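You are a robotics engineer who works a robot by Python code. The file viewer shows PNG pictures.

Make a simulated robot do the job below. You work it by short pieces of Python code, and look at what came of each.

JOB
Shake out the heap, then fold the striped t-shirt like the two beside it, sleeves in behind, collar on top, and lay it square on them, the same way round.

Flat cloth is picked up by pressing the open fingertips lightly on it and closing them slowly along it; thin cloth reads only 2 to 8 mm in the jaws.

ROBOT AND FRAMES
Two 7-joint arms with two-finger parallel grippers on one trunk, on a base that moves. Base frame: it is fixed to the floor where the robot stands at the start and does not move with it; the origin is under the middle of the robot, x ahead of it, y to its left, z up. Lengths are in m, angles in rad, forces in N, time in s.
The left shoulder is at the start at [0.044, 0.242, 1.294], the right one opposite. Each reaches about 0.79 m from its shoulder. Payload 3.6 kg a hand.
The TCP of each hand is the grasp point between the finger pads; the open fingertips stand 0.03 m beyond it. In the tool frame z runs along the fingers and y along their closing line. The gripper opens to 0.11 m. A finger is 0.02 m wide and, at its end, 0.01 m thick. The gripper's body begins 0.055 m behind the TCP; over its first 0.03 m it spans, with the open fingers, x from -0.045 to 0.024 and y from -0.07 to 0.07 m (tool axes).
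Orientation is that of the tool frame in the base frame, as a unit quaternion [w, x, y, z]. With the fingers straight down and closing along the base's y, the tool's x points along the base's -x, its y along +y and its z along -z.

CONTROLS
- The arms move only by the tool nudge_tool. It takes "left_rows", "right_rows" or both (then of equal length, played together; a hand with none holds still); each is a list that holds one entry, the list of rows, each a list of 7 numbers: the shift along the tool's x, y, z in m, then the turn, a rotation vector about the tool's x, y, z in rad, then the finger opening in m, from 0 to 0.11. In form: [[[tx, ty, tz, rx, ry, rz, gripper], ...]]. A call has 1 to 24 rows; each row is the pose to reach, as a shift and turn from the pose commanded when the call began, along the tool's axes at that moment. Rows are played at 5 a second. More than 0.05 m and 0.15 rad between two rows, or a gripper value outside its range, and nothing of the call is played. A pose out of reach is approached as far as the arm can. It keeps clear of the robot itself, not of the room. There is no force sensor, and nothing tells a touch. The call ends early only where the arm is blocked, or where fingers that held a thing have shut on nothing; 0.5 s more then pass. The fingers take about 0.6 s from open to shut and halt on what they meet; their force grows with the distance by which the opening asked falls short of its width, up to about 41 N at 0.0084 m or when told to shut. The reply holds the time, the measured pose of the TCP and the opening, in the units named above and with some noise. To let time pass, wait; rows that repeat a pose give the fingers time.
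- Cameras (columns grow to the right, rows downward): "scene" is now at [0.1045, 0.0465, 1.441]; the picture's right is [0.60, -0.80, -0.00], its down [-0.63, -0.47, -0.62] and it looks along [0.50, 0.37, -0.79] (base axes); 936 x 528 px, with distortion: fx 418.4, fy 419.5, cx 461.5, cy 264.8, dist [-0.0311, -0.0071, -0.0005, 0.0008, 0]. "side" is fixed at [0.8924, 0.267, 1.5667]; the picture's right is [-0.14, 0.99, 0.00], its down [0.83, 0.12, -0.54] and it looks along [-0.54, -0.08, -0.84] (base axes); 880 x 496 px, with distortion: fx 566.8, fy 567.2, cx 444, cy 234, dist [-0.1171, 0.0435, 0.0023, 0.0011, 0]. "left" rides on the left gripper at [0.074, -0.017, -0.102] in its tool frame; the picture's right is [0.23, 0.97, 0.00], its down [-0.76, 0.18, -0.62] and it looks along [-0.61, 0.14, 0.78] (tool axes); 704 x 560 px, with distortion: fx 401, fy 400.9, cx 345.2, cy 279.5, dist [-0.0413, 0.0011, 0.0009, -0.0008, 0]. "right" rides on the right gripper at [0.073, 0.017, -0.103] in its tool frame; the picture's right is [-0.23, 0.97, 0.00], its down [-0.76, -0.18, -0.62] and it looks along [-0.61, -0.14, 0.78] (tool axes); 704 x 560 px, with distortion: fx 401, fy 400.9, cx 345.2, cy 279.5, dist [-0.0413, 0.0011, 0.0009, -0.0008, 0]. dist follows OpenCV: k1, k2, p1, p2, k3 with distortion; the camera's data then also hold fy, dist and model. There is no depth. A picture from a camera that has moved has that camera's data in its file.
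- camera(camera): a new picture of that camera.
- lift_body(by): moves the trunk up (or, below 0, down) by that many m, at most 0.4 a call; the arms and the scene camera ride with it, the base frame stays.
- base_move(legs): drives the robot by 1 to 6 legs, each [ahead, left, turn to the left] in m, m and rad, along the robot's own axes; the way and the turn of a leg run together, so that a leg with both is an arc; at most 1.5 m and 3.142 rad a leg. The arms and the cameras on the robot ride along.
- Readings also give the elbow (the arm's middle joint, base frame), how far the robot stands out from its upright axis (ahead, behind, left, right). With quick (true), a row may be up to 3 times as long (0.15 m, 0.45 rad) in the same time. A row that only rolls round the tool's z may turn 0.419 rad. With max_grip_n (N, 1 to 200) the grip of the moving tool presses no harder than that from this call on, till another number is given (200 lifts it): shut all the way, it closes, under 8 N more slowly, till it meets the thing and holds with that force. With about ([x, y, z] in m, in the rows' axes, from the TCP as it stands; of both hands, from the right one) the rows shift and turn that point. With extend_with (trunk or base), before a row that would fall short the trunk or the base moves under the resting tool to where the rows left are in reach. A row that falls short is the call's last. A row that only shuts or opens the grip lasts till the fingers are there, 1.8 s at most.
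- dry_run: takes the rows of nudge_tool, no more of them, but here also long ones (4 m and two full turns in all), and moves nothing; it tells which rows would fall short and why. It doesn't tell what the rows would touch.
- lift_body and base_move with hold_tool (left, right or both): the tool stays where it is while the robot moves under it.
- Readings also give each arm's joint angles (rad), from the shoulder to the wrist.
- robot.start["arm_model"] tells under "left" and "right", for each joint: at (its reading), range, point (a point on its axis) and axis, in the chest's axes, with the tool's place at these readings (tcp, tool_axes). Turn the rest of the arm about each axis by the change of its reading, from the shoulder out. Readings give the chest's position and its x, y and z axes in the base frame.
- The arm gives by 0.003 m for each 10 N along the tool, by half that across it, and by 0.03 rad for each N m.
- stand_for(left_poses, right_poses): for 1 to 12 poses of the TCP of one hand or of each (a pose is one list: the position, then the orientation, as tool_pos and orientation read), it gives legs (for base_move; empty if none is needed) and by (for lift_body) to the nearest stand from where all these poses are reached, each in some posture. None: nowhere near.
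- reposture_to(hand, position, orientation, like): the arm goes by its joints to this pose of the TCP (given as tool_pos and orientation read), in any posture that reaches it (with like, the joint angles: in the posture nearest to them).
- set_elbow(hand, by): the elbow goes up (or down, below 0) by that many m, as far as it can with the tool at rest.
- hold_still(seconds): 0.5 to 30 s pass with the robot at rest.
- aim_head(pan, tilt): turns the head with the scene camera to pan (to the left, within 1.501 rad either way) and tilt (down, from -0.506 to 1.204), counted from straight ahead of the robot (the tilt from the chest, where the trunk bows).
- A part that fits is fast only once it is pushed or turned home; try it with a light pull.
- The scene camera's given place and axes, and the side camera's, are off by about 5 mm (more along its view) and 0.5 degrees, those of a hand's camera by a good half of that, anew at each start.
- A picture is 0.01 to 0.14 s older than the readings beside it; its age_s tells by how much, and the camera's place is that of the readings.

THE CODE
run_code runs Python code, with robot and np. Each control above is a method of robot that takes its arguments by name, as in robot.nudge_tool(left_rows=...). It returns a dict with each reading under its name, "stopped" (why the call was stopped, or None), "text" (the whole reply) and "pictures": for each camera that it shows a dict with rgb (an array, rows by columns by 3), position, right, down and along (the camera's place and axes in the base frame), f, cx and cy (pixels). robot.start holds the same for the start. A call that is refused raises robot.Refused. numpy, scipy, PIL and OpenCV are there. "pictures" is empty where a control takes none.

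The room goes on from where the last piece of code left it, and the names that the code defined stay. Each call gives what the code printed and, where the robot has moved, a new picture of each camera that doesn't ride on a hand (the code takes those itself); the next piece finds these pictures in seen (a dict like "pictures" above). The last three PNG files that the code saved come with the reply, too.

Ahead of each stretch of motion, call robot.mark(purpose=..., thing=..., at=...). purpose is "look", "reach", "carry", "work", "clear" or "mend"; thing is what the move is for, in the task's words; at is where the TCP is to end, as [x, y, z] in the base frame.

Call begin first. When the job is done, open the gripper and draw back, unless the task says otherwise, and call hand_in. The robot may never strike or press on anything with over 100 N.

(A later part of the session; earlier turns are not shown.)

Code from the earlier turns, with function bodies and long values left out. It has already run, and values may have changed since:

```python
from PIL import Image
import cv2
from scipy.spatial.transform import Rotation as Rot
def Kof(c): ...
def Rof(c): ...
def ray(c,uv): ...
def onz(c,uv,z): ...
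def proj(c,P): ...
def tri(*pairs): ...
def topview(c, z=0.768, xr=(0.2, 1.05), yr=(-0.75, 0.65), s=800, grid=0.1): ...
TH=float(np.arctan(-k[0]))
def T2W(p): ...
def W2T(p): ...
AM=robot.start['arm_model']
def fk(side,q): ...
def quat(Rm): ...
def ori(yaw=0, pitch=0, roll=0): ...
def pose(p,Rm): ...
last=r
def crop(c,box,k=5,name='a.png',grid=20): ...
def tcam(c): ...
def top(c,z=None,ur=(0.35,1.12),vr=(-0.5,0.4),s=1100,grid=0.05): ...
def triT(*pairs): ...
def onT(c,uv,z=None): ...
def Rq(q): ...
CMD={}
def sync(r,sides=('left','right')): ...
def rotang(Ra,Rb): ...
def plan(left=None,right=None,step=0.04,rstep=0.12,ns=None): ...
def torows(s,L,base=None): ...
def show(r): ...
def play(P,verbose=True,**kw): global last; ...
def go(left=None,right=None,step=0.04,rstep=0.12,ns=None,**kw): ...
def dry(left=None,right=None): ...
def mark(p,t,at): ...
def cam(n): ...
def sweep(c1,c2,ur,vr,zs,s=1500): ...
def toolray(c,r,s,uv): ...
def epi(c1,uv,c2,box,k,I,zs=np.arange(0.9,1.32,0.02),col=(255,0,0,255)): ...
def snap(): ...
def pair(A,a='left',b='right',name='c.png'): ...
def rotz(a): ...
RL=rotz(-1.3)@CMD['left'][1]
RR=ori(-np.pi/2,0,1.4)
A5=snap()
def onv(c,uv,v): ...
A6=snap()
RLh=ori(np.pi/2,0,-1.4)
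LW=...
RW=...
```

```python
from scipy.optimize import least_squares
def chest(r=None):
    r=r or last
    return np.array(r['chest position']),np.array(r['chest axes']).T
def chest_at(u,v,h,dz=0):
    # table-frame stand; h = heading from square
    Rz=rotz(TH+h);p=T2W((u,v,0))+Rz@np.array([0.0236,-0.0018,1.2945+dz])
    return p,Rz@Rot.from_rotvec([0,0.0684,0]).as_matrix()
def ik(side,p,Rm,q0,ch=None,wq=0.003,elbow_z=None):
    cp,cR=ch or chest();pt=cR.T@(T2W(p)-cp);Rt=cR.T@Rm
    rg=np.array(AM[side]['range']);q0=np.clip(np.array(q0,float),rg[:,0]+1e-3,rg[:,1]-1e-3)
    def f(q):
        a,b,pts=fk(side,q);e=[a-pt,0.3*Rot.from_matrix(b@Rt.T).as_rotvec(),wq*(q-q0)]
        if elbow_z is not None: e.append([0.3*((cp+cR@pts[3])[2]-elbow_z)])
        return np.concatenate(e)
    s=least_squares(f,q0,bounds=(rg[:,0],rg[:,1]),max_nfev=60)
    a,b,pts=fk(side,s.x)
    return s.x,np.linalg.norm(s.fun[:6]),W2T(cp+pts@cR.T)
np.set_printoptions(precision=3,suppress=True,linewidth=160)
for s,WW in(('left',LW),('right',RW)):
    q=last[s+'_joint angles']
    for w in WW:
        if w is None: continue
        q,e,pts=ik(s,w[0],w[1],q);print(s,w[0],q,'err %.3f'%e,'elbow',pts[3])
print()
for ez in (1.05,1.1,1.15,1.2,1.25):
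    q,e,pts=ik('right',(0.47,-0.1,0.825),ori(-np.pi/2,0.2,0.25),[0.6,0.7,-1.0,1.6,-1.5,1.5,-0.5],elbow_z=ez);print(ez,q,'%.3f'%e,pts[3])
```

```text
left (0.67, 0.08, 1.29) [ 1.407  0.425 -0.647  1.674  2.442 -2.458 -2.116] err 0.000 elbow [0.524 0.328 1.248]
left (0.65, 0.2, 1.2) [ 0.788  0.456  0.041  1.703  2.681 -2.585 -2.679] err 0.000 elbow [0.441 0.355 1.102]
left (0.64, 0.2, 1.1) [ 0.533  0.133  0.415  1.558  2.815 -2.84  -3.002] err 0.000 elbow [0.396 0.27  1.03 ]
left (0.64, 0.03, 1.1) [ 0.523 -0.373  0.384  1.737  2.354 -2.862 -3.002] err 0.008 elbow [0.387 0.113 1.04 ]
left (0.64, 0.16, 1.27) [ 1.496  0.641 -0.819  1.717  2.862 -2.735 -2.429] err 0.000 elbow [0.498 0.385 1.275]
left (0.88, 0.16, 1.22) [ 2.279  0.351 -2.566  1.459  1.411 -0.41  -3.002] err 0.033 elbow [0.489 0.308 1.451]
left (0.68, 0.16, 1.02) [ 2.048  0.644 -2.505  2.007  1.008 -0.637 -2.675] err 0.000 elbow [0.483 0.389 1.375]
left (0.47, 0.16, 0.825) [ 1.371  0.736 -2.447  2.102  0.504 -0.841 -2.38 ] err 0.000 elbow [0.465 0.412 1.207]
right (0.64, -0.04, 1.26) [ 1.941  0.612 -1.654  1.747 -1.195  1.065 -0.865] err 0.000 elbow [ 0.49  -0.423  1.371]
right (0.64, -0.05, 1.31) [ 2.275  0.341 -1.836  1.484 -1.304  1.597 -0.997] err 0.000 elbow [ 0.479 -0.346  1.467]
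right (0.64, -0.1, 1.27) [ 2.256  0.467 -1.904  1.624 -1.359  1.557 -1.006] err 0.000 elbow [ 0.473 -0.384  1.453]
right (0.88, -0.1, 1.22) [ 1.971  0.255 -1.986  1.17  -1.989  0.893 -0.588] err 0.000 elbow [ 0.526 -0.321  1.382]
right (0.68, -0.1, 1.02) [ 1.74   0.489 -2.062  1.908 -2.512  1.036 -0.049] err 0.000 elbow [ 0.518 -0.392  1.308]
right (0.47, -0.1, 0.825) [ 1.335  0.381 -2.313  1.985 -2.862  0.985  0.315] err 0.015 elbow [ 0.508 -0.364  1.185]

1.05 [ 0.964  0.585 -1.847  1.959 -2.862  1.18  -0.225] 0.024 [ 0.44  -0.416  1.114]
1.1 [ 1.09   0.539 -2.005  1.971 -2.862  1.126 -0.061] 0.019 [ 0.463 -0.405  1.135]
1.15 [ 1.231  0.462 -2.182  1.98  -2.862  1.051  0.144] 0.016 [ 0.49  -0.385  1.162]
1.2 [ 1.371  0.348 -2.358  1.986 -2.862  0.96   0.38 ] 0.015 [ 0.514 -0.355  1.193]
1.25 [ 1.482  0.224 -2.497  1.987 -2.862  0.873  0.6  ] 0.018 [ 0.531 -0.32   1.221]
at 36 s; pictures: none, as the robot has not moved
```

```python
def frames(side,q):
    m=AM[side];Rr=np.eye(3);t=np.zeros(3);pts=[];ax=[]
    for i in range(7):
        a=AXS[side][i];p=PTS[side][i]
        pts.append(Rr@p+t);ax.append(Rr@a)
        th=q[i]-m['at'][i];K=SK[side][i];Ri=np.eye(3)+np.sin(th)*K+(1-np.cos(th))*K@K
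        t=t+Rr@(p-Ri@p);Rr=Rr@Ri
    return Rr@np.array(m['tcp'])+t,Rr@np.array(m['tool_axes']).T,np.array(pts),np.array(ax)
AXS={s:[np.array(a)/np.linalg.norm(a) for a in AM[s]['axis']] for s in AM};PTS={s:np.array(AM[s]['point']) for s in AM}
SK={s:[np.array([[0,-a[2],a[1]],[a[2],0,-a[0]],[-a[1],a[0],0]]) for a in AXS[s]] for s in AM}
def ikf(side,p,Rm,q0,ch=None,ez=None,it=60,clip=True):
    cp,cR=ch or chest();pt=cR.T@(T2W(p)-cp);Rt=cR.T@Rm;rg=np.array(AM[side]['range']);q=np.array(q0,float)
    for _ in range(it):
        a,b,pts,ax=frames(side,q)
        e=np.r_[pt-a,0.3*cv2.Rodrigues(Rt@b.T)[0].ravel()]
        J=np.vstack([np.cross(ax,a-pts).T,0.3*ax.T])
        if ez is not None:
            Je=np.cross(ax,pts[3]-pts)@cR[2];Je[3:]=0
            J=np.vstack([J,0.5*Je]);e=np.r_[e,0.5*(ez-(cp+cR@pts[3])[2])]
        if np.linalg.norm(e)<2e-4: break
        dq=J.T@np.linalg.solve(J@J.T+2e-4*np.eye(len(e)),e);q=q+dq*min(1,0.4/np.abs(dq).max())
        if clip: q=np.clip(q,rg[:,0],rg[:,1])
        else: q[:4]=np.clip(q[:4],rg[:4,0],rg[:4,1])
    return q,np.linalg.norm(e),W2T(cp+pts@cR.T)
def scan(side,p,Rm,ch=None,ezs=(1.05,1.15,1.25,1.35)):
    print(side,p)
    for ez in ezs:
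        o=[]
        for sg in (-1,1):
            for q5 in (-2,0,2):
                q,e,pts=ikf(side,p,Rm,[1.0,0.7,-1.1,1.6,q5,sg*1.4,0],ch,ez,clip=False)
                q[4:]=(q[4:]+np.pi)%(2*np.pi)-np.pi
                if e<1e-3 and q[5]*sg>0: o.append(np.round(q,2));el=pts[3];break
        if o: print('  ez',ez,'elbow',np.round(el,2),*o)
scan('right',(0.47,-0.1,0.82),ori(-np.pi/2,0,0.25))
scan('right',(0.88,-0.1,1.22),ori(-np.pi/2,0.8,0.25))
scan('left',(0.64,0.05,1.1),RLh)
scan('left',(0.64,0.16,1.27),ori(np.pi/2,0,-0.25))
scan('left',(0.88,0.16,1.22),ori(np.pi/2,0.8,-0.25))
scan('left',(0.47,0.16,0.82),ori(np.pi/2,0,-0.25))
```

```text
right (0.47, -0.1, 0.82)
  ez 1.05 elbow [ 0.36 -0.41  1.05] [ 0.55  0.57 -1.32  1.92  1.12 -1.49 -3.05] [ 0.55  0.57 -1.31  1.92 -2.89  1.49 -0.77]
  ez 1.15 elbow [ 0.48 -0.4   1.15] [ 1.16  0.51 -2.07  1.92  1.09 -1.   -2.73] [ 1.16  0.51 -2.07  1.92 -2.59  1.01 -0.13]
right (0.88, -0.1, 1.22)
  ez 1.25 elbow [ 0.54 -0.31  1.25] [ 1.45  0.22 -1.01  1.17  1.16 -1.48  2.9 ] [ 1.45  0.22 -1.01  1.17 -2.84  1.48 -1.09]
  ez 1.35 elbow [ 0.53 -0.33  1.35] [ 1.84  0.29 -1.75  1.17  1.5  -1.05  3.02] [ 1.84  0.29 -1.75  1.17 -2.2   1.05 -0.69]
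left (0.64, 0.05, 1.1)
  ez 1.05 elbow [0.38 0.35 1.05] [ 0.53  0.47 -0.41  1.72  2.26 -1.43  2.46] [ 0.53  0.47 -0.4   1.72 -1.71  1.44 -1.51]
  ez 1.15 elbow [0.42 0.43 1.15] [ 0.92  0.81 -1.1   1.72  2.68 -0.91  1.96] [ 0.92  0.81 -1.1   1.72 -0.94  0.91 -1.66]
  ez 1.25 elbow [0.46 0.43 1.25] [ 1.49  0.84 -1.88  1.72 -2.86 -0.76  1.32] [ 1.49  0.84 -1.88  1.72 -0.12  0.76 -2.21]
left (0.64, 0.16, 1.27)
  ez 1.35 elbow [0.47 0.42 1.35] [ 1.85  0.79 -1.34  1.72  2.65 -2.11 -2.96] [ 1.85  0.79 -1.34  1.72 -1.94  2.11 -1.27]
left (0.88, 0.16, 1.22)
  ez 1.25 elbow [0.52 0.34 1.25] [ 1.44  0.5  -1.02  1.3   1.3  -1.42  2.77] [ 1.43  0.5  -1.01  1.3  -2.65  1.42 -1.18]
  ez 1.35 elbow [0.51 0.36 1.35] [ 1.87  0.57 -1.78  1.3   1.56 -0.97  2.84] [ 1.87  0.57 -1.78  1.3  -2.1   0.97 -0.82]
left (0.47, 0.16, 0.82)
  ez 1.05 elbow [0.27 0.41 1.05] [ 0.13  0.74 -0.76  2.    1.18 -1.56  2.86] [ 0.13  0.74 -0.77  2.   -2.88  1.56 -1.2 ]
  ez 1.15 elbow [0.39 0.45 1.15] [ 0.94  0.91 -1.8   2.    1.12 -1.02 -3.13] [ 0.94  0.91 -1.8   2.   -2.56  1.02 -0.54]
at 36 s; pictures: none, as the robot has not moved
```

```python
RLh=ori(-np.pi/2,0,-1.2)
LW=[((0.67,0.07,1.29),RL,0.05),((0.65,0.17,1.24),ori(-3.0,0,-0.8),0.05),((0.64,0.2,1.13),RLh,0.05),((0.64,0.05,1.1),RLh,0.05),((0.64,0.16,1.27),ori(-np.pi/2,0,-0.25),0),((0.88,0.16,1.22),ori(-np.pi/2,0.7,-0.25),0),((0.68,0.16,1.02),ori(-np.pi/2,0.3,-0.25),0),((0.47,0.16,0.825),ori(-np.pi/2,0.0,-0.25),0)]
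RW=[None,((0.64,-0.04,1.26),ori(-np.pi/2,0,0.8),0),((0.64,-0.05,1.31),ori(-np.pi/2,0,0.3),0),None,((0.64,-0.1,1.27),ori(-np.pi/2,0,0.25),0),((0.88,-0.1,1.22),ori(-np.pi/2,0.7,0.25),0),((0.68,-0.1,1.02),ori(-np.pi/2,0.3,0.25),0),((0.47,-0.1,0.825),ori(-np.pi/2,0.0,0.25),0)]
def dry(left=None,right=None,show_=True):
    # chain the rotation vectors so that long turns keep their sense
    P=plan(left,right,step=9,rstep=9)
    r=robot.dry_run(**{s+'_rows':[torows(s,P[s])] for s in P})
    if show_: print(r['text'])
    return r
r=dry(left=LW,right=RW);print({k:v for k,v in r.items() if k not in('text','pictures')})
```

```text
every row is in reach
{'stopped': None, 'every row is in reach': ''}
at 36 s; pictures: scene, side
```

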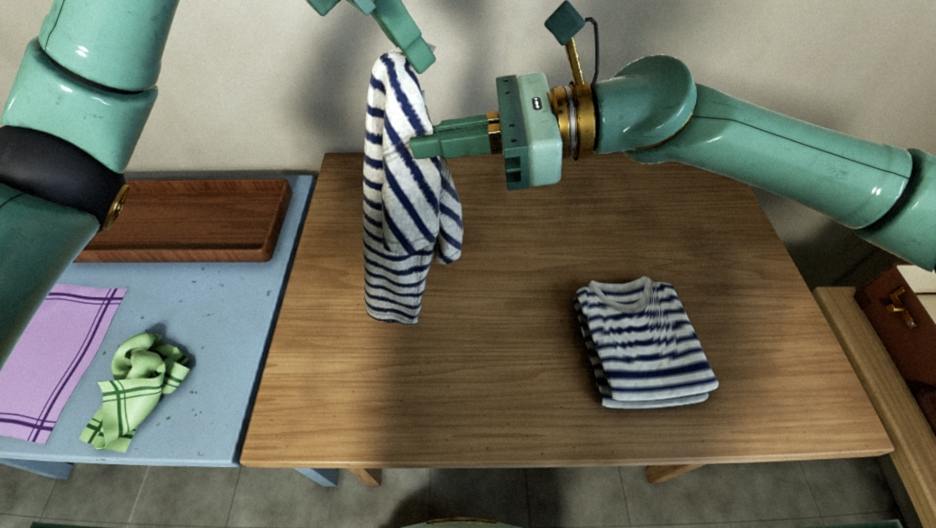

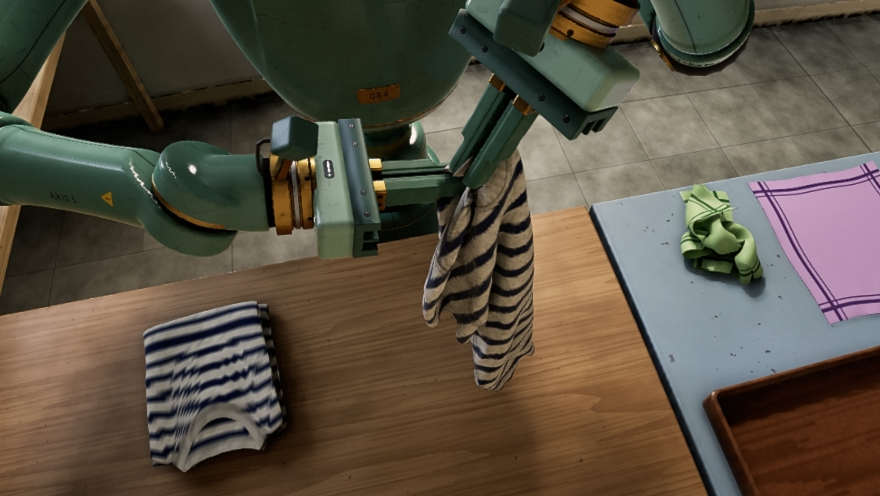

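```python
mark("work","shake out the heap: hang the t-shirt from one shoulder",(0.64,-0.06,1.31))
go(left=[((0.652,0.052,1.257),RL,0)],right=[((0.645,-0.043,1.25),ori(-np.pi/2,0,0.9),0)],ns=[5],verbose=False)
mark("reach","the t-shirt's shoulder on the left",(0.64,0.19,1.13))
go(left=[((0.652,0.055,1.26),RL,0.05),((0.65,0.10,1.29),RL,0.05),((0.65,0.18,1.24),ori(-3.0,0,-0.8),0.05),((0.64,0.19,1.13),RLh,0.05)],
   right=[None,((0.645,-0.05,1.26),ori(-np.pi/2,0,0.8),0),((0.64,-0.06,1.31),ori(-np.pi/2,0,0.3),0),None],ns=[2,0,0,0],rstep=0.145)
A7=snap();pair(A7)
```

```text
["left joints allow a turn about the tool's z of: [1.222, -6.283]", "right joints allow a turn about the tool's z of: [4.887, -2.094]"]
["left joints allow a turn about the tool's z of: [3.316, -4.014]", "right joints allow a turn about the tool's z of: [4.363, -1.92]"]
left T [0.64  0.19  1.132] cmd [0.64 0.19 1.13] rot err 0.003 gap 0.0503 elbow [0.372 0.474 1.178] q [0.808, 1.028, -0.738, 1.689, 2.7, -1.398, -0.876]
right T [ 0.639 -0.06   1.311] cmd [ 0.64 -0.06  1.31] rot err 0.003 gap 0.0024 elbow [ 0.474 -0.354  1.47 ] q [2.288, 0.37, -1.855, 1.508, -1.29, 1.588, -1.007]
t 44.1 stopped None chest [ 0.213 -0.024  1.296]
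at 44 s; pictures: scene, side, c.png
```

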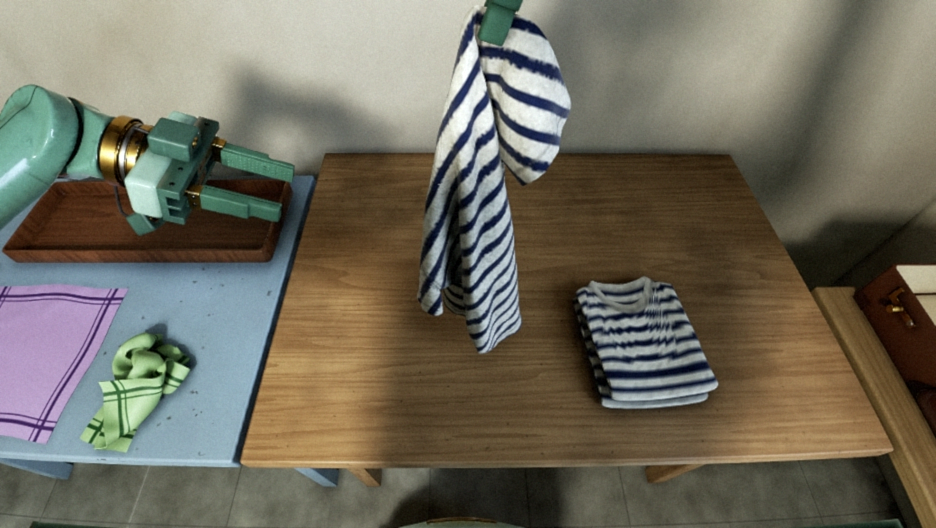

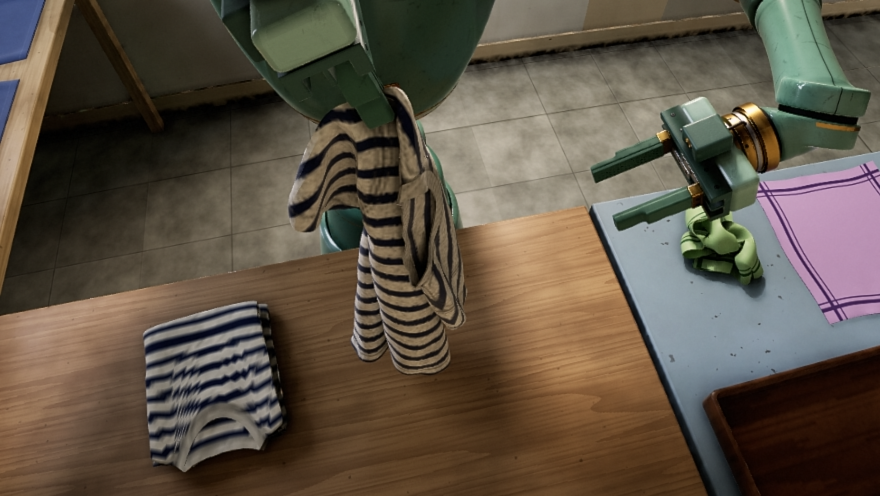

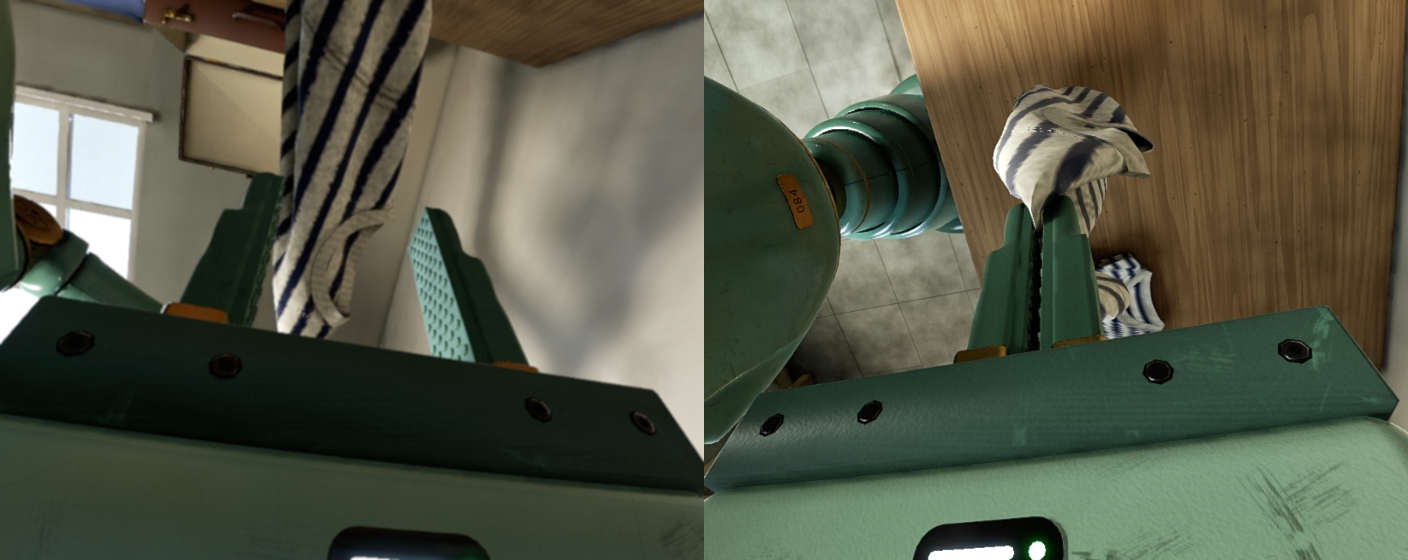

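```python
A7=snap()
crop(A7['scene'],(400,0,590,360),3,'a.png');crop(A7['side'],(340,70,490,380),4,'b.png');crop(A7['left'],(240,0,460,350),3,'c.png')
```

```text
at 44 s; pictures: a.png, b.png, c.png
```

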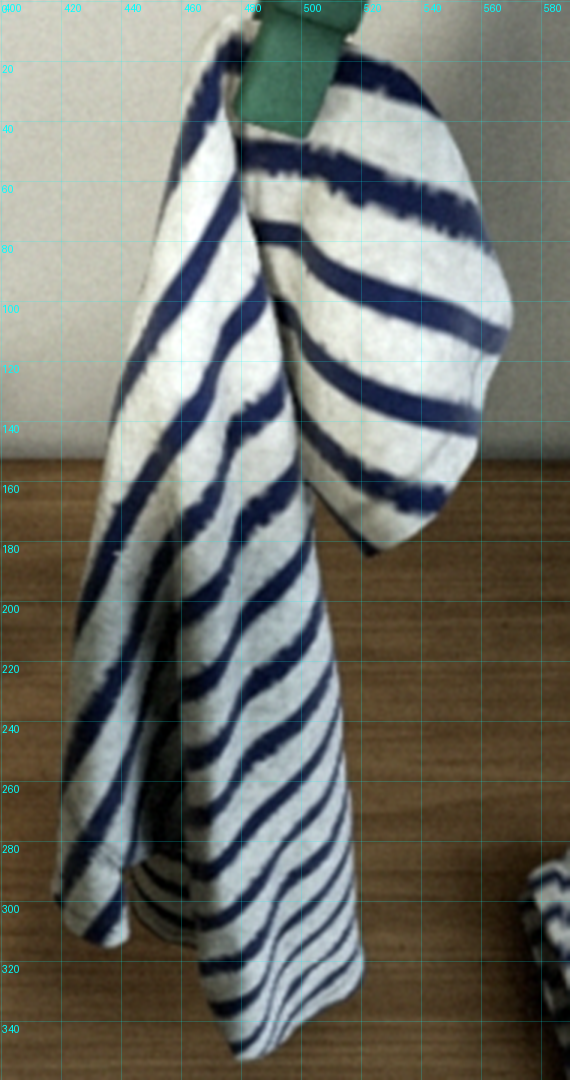

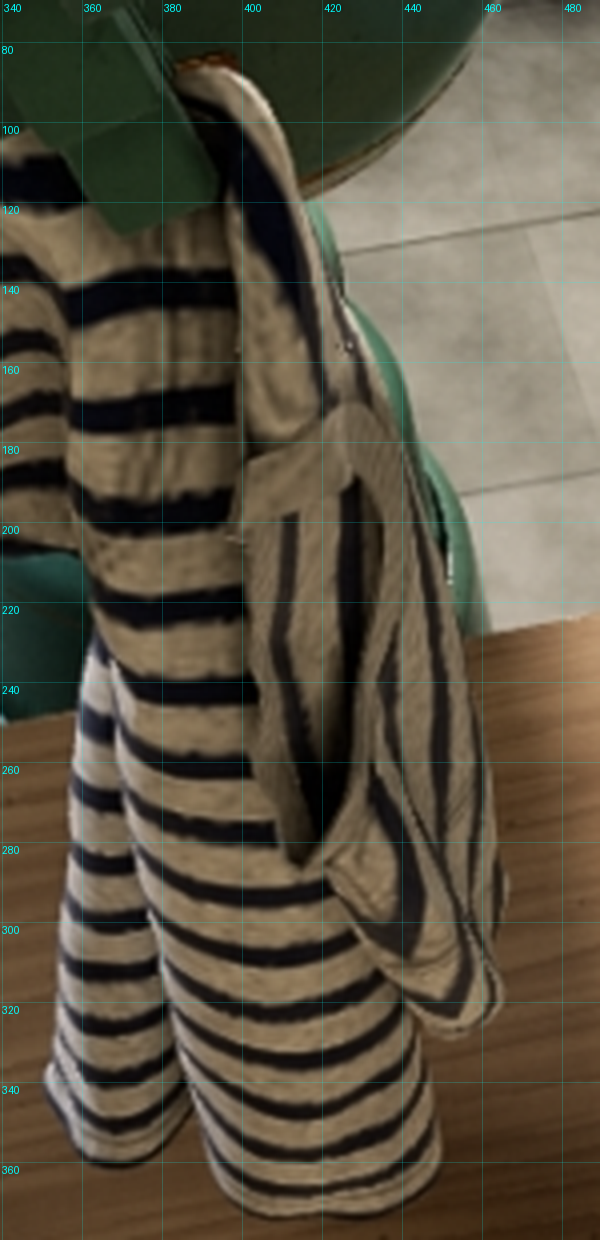

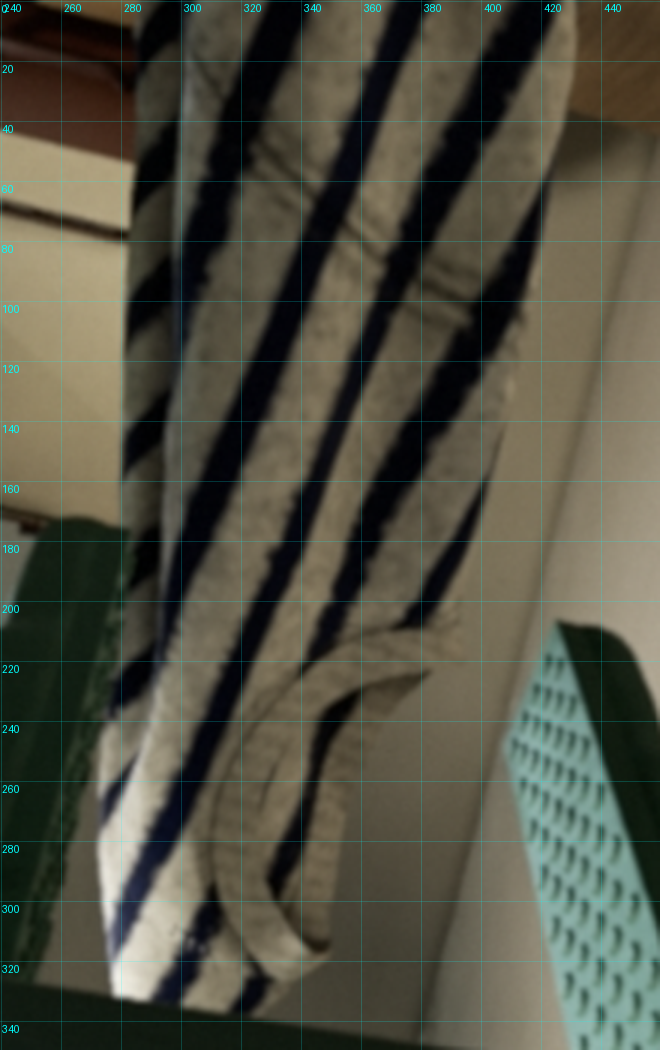

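```python
pj,e=triT((A7['left'],(410,112)),(A7['side'],(433,297)));print('junction',pj,e)
print('neck A',triT((A7['left'],(395,222)),(A7['side'],(415,286))))
print('neck B',triT((A7['left'],(349,316)),(A7['side'],(427,190))))
print('armhole front',triT((A7['left'],(325,50)),(A7['side'],(460,262))))
print('hem low',triT((A7['scene'],(481,352)),(A7['side'],(351,340))))
c0=CMD['right'][0]+W2T(CMD['right'][1][:,2])*0.025
Rr2=ori(-0.37,0,0.15);pr=np.array([0.63,-0.06,1.325]);c1=pr+W2T(Rr2[:,2])*0.025
pred=c1+rotz(1.2)@(pj-c0);print(c0,pred)
dry(left=[(pred+[0,0.13,0.04],RLh,0.045),(pred+[0,0.012,0.005],RLh,0.045)],right=[(pr,Rr2,0),None])
```

```text
junction [ 0.686 -0.019  1.057] [0.008 0.008]
neck A (array([ 0.707, -0.041,  1.143]), array([0.001, 0.001]))
neck B (array([ 0.681, -0.023,  1.234]), array([0.002, 0.002]))
armhole front (array([0.624, 0.019, 1.031]), array([0.005, 0.005]))
hem low (array([ 0.59 , -0.093,  0.795]), array([0.035, 0.035]))
[ 0.64  -0.053  1.286] [ 0.615 -0.002  1.071]
every row is in reach
at 44 s; pictures: scene, side
```

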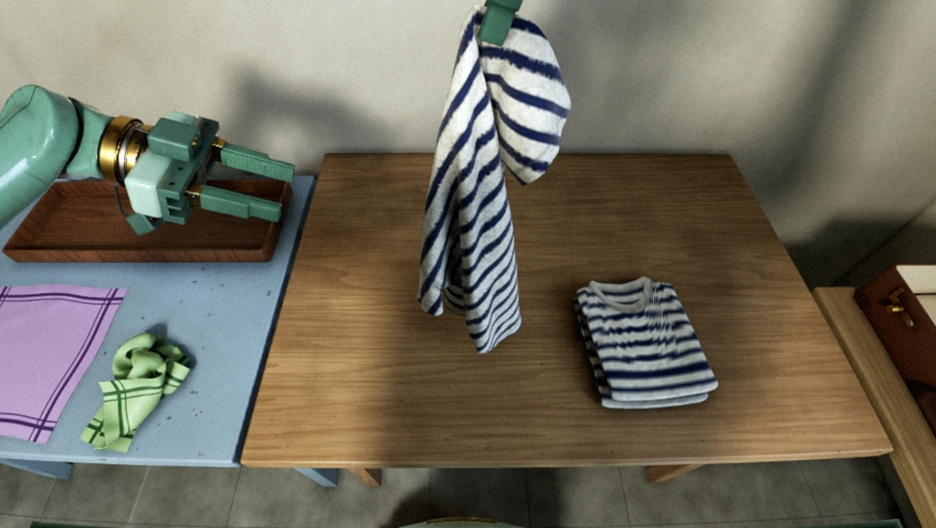

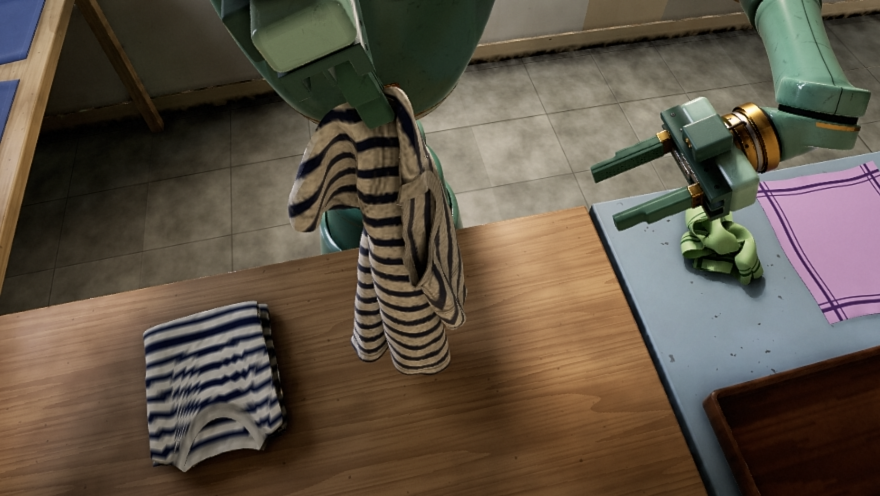

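```python
RLh=ori(-np.pi/2,0,-1.3)
mark("reach","the t-shirt's shoulder on the left",(0.62,0.11,1.095))
go(left=[((0.62,0.11,1.095),RLh,0.045)],right=[(pr,Rr2,0)],rstep=0.11)
A8=snap();A8=snap()
crop(A8['scene'],(380,0,580,360),3,'a.png');crop(A8['side'],(340,60,540,380),4,'b.png');crop(A8['left'],(200,0,500,350),3,'c.png')
```

```text
["left joints allow a turn about the tool's z of: [3.142, -4.189]", "right joints allow a turn about the tool's z of: [5.585, -0.698]"]
left T [0.62  0.11  1.096] cmd [0.62  0.11  1.095] rot err 0.005 gap 0.0442 elbow [0.376 0.448 1.136] q [0.695, 0.899, -0.775, 1.798, 2.539, -1.143, -0.953]
right T [ 0.63  -0.06   1.325] cmd [ 0.63  -0.06   1.325] rot err 0.003 gap 0.0024 elbow [ 0.472 -0.33   1.483] q [2.33, 0.291, -1.843, 1.452, -1.4, 1.784, -2.253]
t 47.1 stopped None chest [ 0.213 -0.024  1.295]
at 48 s; pictures: scene, side, a.png, b.png, c.png
```

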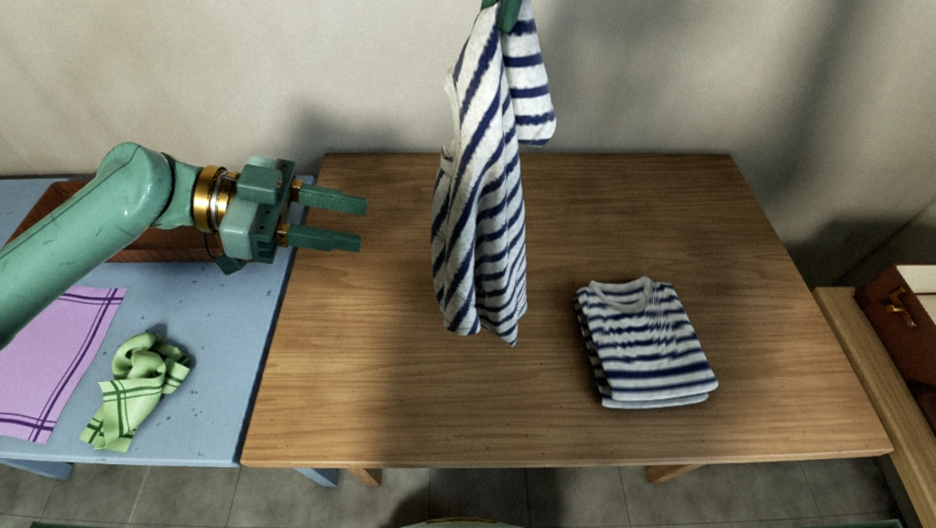

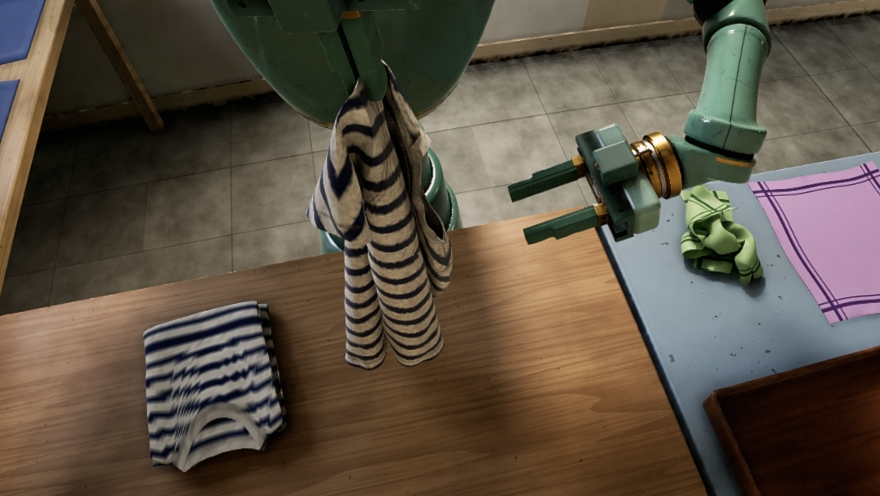

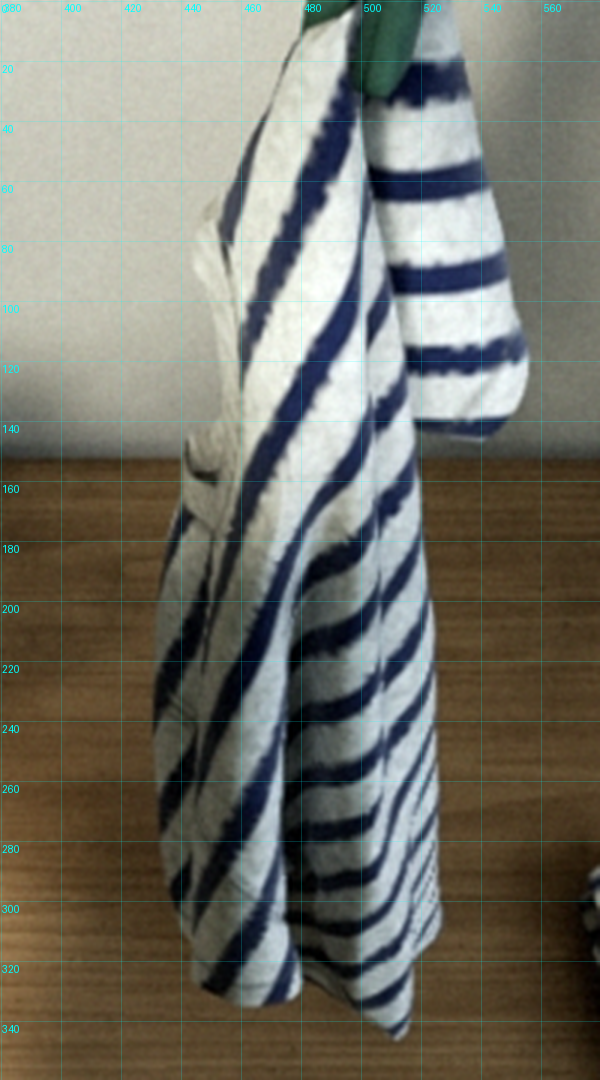

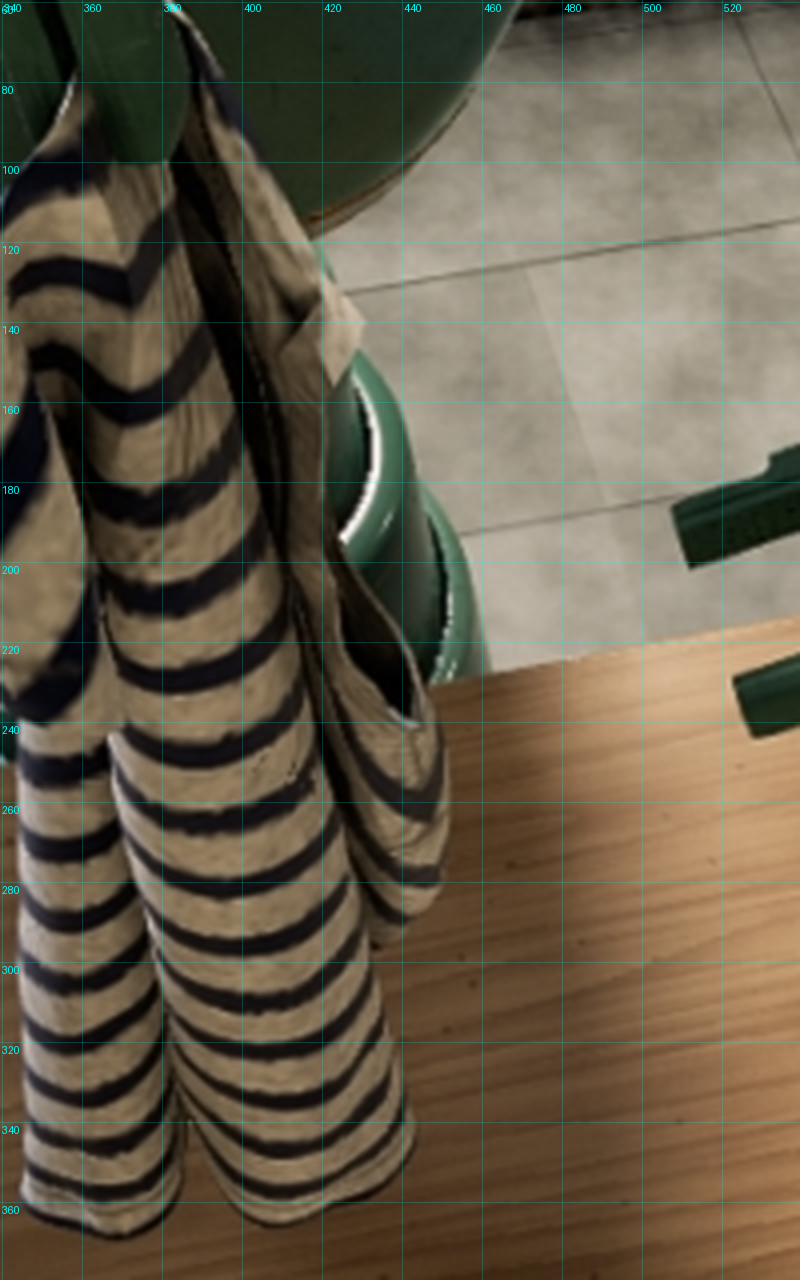

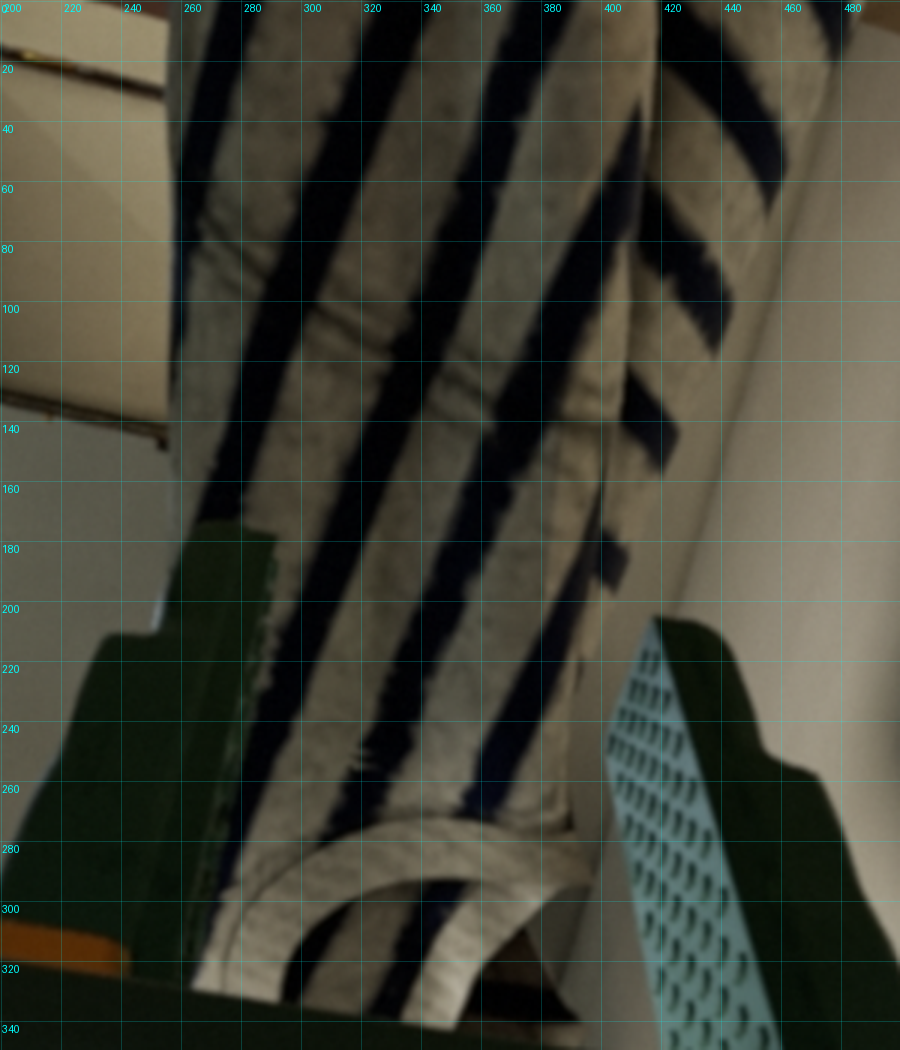

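```python
print('junction',triT((A8['left'],(402,140)),(A8['side'],(443,269)),(A8['scene'],(432,238))))
print('junction ls',triT((A8['left'],(402,140)),(A8['scene'],(432,238))))
print('neck A',triT((A8['left'],(396,294)),(A8['side'],(442,239)),(A8['scene'],(442,146))))
print('S1 arm',triT((A8['left'],(372,138)),(A8['scene'],(446,244))))
print('S2 arm',triT((A8['left'],(337,123)),(A8['scene'],(453,244))))
print('S3 arm',triT((A8['left'],(295,97)),(A8['scene'],(468,255))))
print('chev',triT((A8['left'],(400,165)),(A8['side'],(445,265))))
```

```text
junction (array([0.64 , 0.005, 1.048]), array([0.014, 0.008, 0.014]))
junction ls (array([0.638, 0.012, 1.049]), array([0.013, 0.013]))
neck A (array([ 0.671, -0.007,  1.149]), array([0.004, 0.003, 0.003]))
S1 arm (array([ 0.625, -0.006,  1.053]), array([0.013, 0.013]))
S2 arm (array([ 0.612, -0.016,  1.056]), array([0.004, 0.004]))
S3 arm (array([ 0.591, -0.033,  1.051]), array([0.003, 0.003]))
chev (array([ 0.653, -0.003,  1.072]), array([0.001, 0.001]))
at 48 s; pictures: none, as the robot has not moved
```

```python
Rr3=ori(0.25,0,0.1)
RLh2=rotz(-0.5)@ori(-np.pi/2,0,-1.25)
c1=pr+W2T(Rr2[:,2])*0.025
pr3=np.array([0.62,-0.06,1.325]);c2=pr3+W2T(Rr3[:,2])*0.025
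pred=c2+rotz(0.55)@(np.array([0.652,-0.002,1.062])-c1);print(pred)
zd=W2T(RLh2[:,2]);print(zd)
dry(left=[(pred-zd*0.10,RLh2,0.045),(pred-zd*0.012,RLh2,0.045),((0.64,0.13,1.2),ori(-np.pi/2,0,-0.6),0),((0.64,0.16,1.27),ori(-np.pi/2,0,-0.25),0)]+LW[-3:],right=[(pr3,Rr3,0),None,((0.63,-0.07,1.3),ori(-0.8,0,0.2),0),((0.64,-0.1,1.27),ori(-np.pi/2,0,0.25),0)]+RW[-3:])
```

```text
[0.61  0.    1.062]
[-0.455 -0.833 -0.315]
every row is in reach
at 48 s; pictures: scene, side
```

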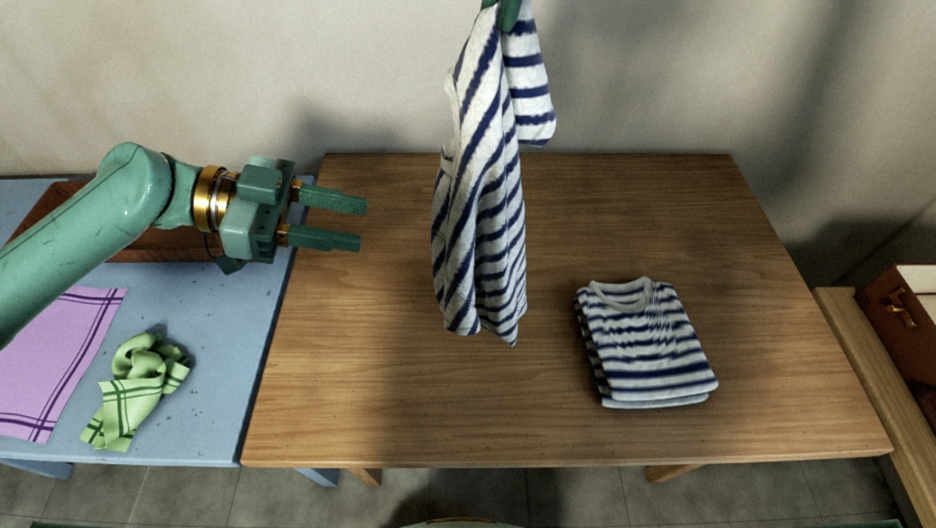

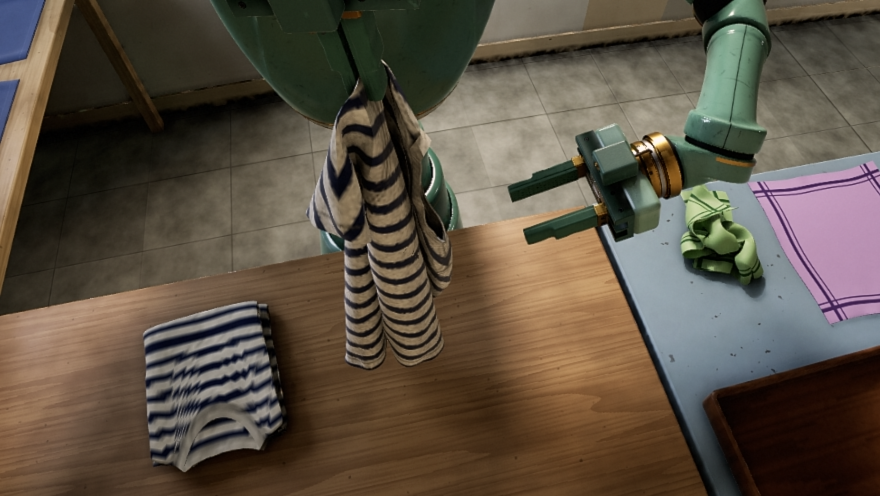

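```python
pa=pred-zd*0.095
mark("reach","the t-shirt's shoulder on the left",pa)
go(left=[(pa,RLh2,0.045)],right=[(pr3,Rr3,0)],rstep=0.09)
A9=snap();A9=snap()
crop(A9['scene'],(380,100,580,360),4,'a.png');crop(A9['side'],(360,130,560,380),4,'b.png');crop(A9['left'],(200,0,500,350),3,'c.png')
```

```text
["left joints allow a turn about the tool's z of: [2.967, -3.84]", "right joints allow a turn about the tool's z of: [6.109, 0.0]"]
left T [0.653 0.079 1.093] cmd [0.654 0.079 1.092] rot err 0.004 gap 0.0442 elbow [0.474 0.354 1.146] q [1.021, 0.531, -0.909, 1.229, 2.855, -1.946, -0.853]
right T [ 0.619 -0.06   1.325] cmd [ 0.62  -0.06   1.325] rot err 0.005 gap 0.0024 elbow [ 0.471 -0.326  1.485] q [2.335, 0.279, -1.826, 1.47, -1.443, 1.845, -2.866]
t 50.3 stopped None chest [ 0.213 -0.024  1.295]
at 51 s; pictures: scene, side, a.png, b.png, c.png
```

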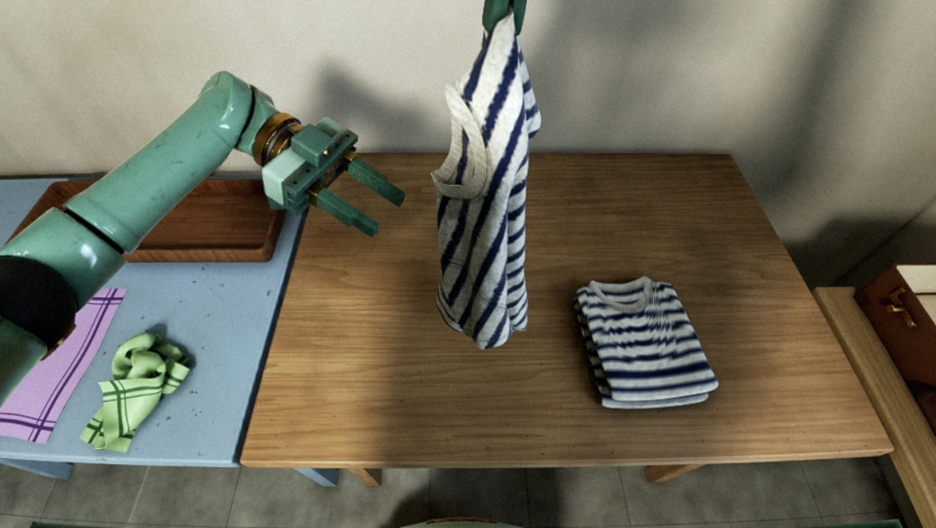

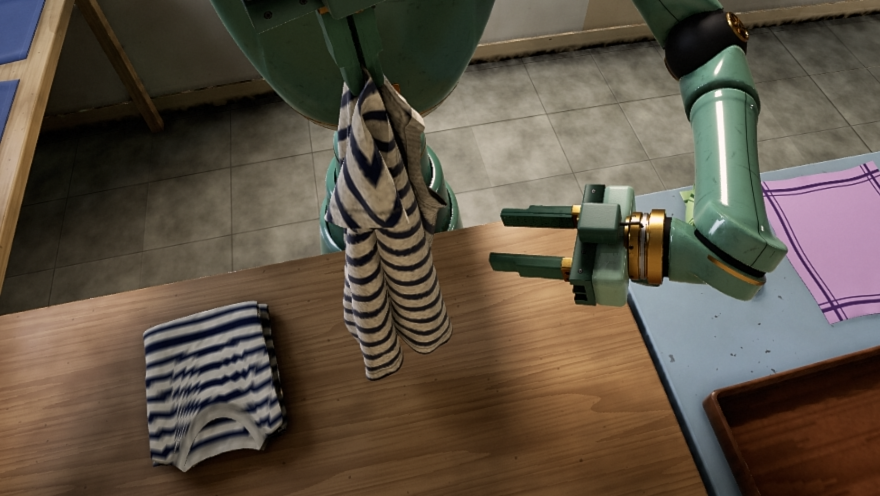

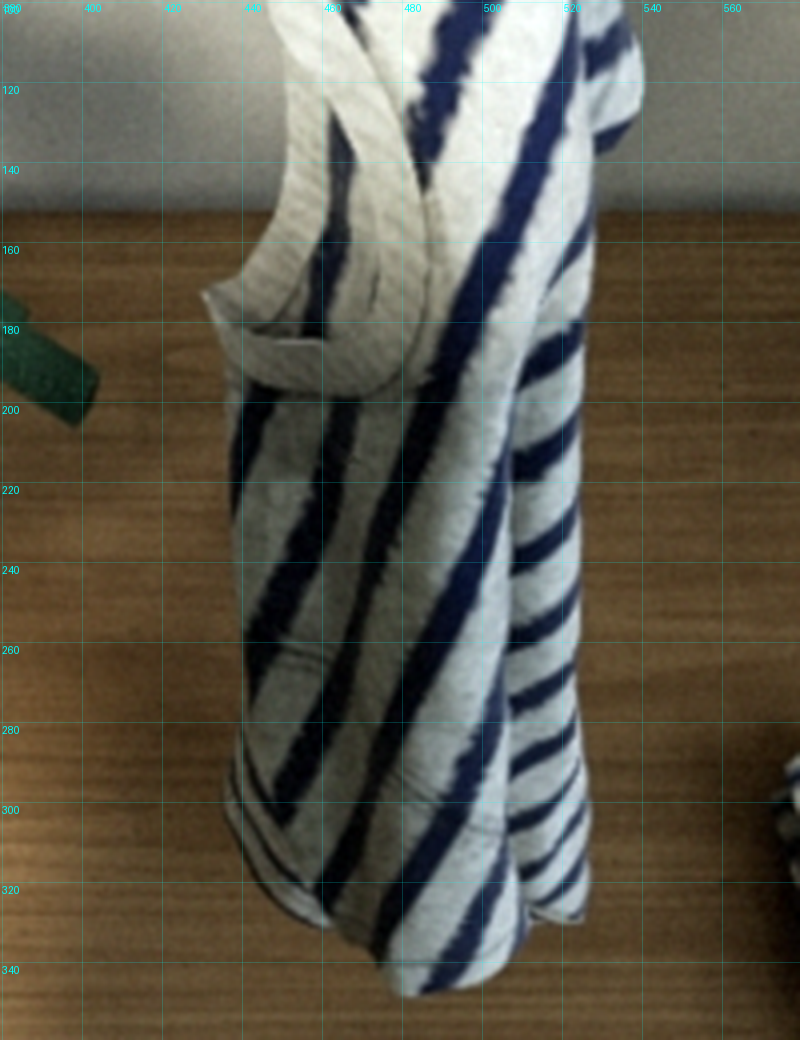

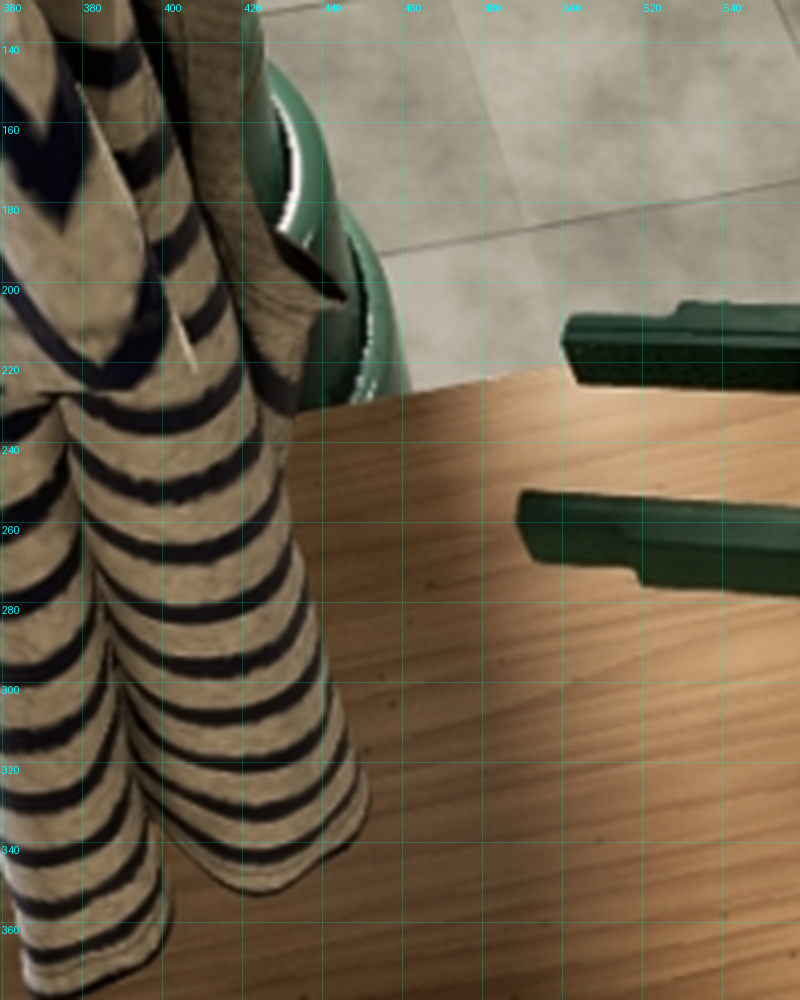

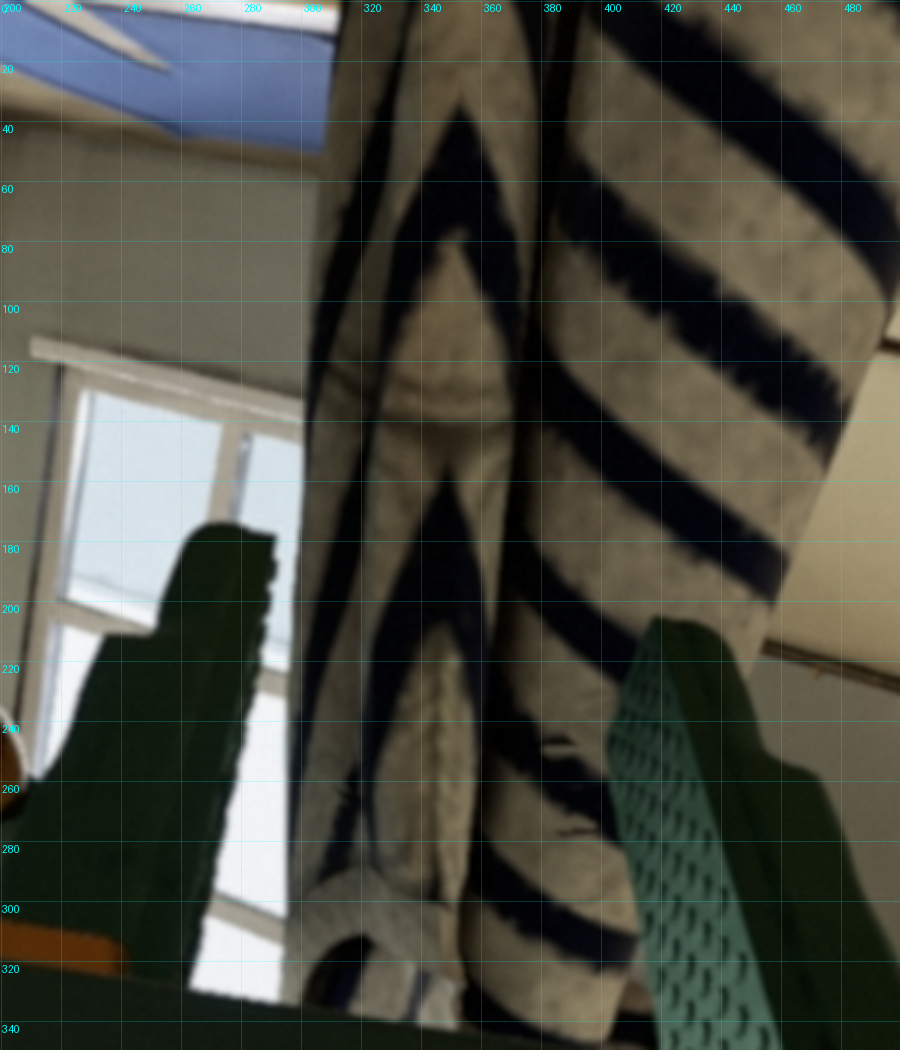

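```python
A9b=snap()
print(np.abs(A9b['left']['rgb'].astype(float)-A9['left']['rgb']).mean())
crop(A9b['left'],(200,0,500,350),3,'c.png')
print('junction',triT((A9['left'],(349,140)),(A9['scene'],(440,258))))
print('chev1',triT((A9['left'],(349,155)),(A9['scene'],(438,232))),triT((A9['left'],(349,155)),(A9['side'],(432,238))))
print('chev2',triT((A9['left'],(353,38)),(A9['scene'],(441,277))))
print('neck',triT((A9['left'],(338,322)),(A9['scene'],(430,172)),(A9['side'],(446,204))))
for v in (0.0,-0.005,-0.01): print(v,onv(A9['left'],[(322,140),(349,140),(371,140),(380,140)],v))
print(onT(A9['scene'],[(440,258)],1.06),onT(A9['scene'],[(440,258)],1.05))
```

```text
1.140021306818182
junction (array([ 0.601, -0.004,  1.05 ]), array([0.008, 0.008]))
chev1 (array([0.615, 0.002, 1.064]), array([0.003, 0.003])) (array([ 0.61 , -0.007,  1.062]), array([0.001, 0.001]))
chev2 (array([ 0.597, -0.002,  1.007]), array([0.003, 0.003]))
neck (array([0.63 , 0.005, 1.147]), array([0.002, 0.001, 0.003]))
0.0 [[0.596 0.    1.058]
 [0.611 0.    1.055]
 [0.622 0.    1.053]
 [0.627 0.    1.052]]
-0.005 [[ 0.593 -0.005  1.058]
 [ 0.608 -0.005  1.055]
 [ 0.62  -0.005  1.053]
 [ 0.625 -0.005  1.052]]
-0.01 [[ 0.591 -0.01   1.058]
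 [ 0.606 -0.01   1.055]
 [ 0.618 -0.01   1.053]
 [ 0.623 -0.01   1.052]]
[[ 0.584 -0.002  1.06 ]] [[ 0.591 -0.001  1.05 ]]
at 51 s; pictures: c.png
```

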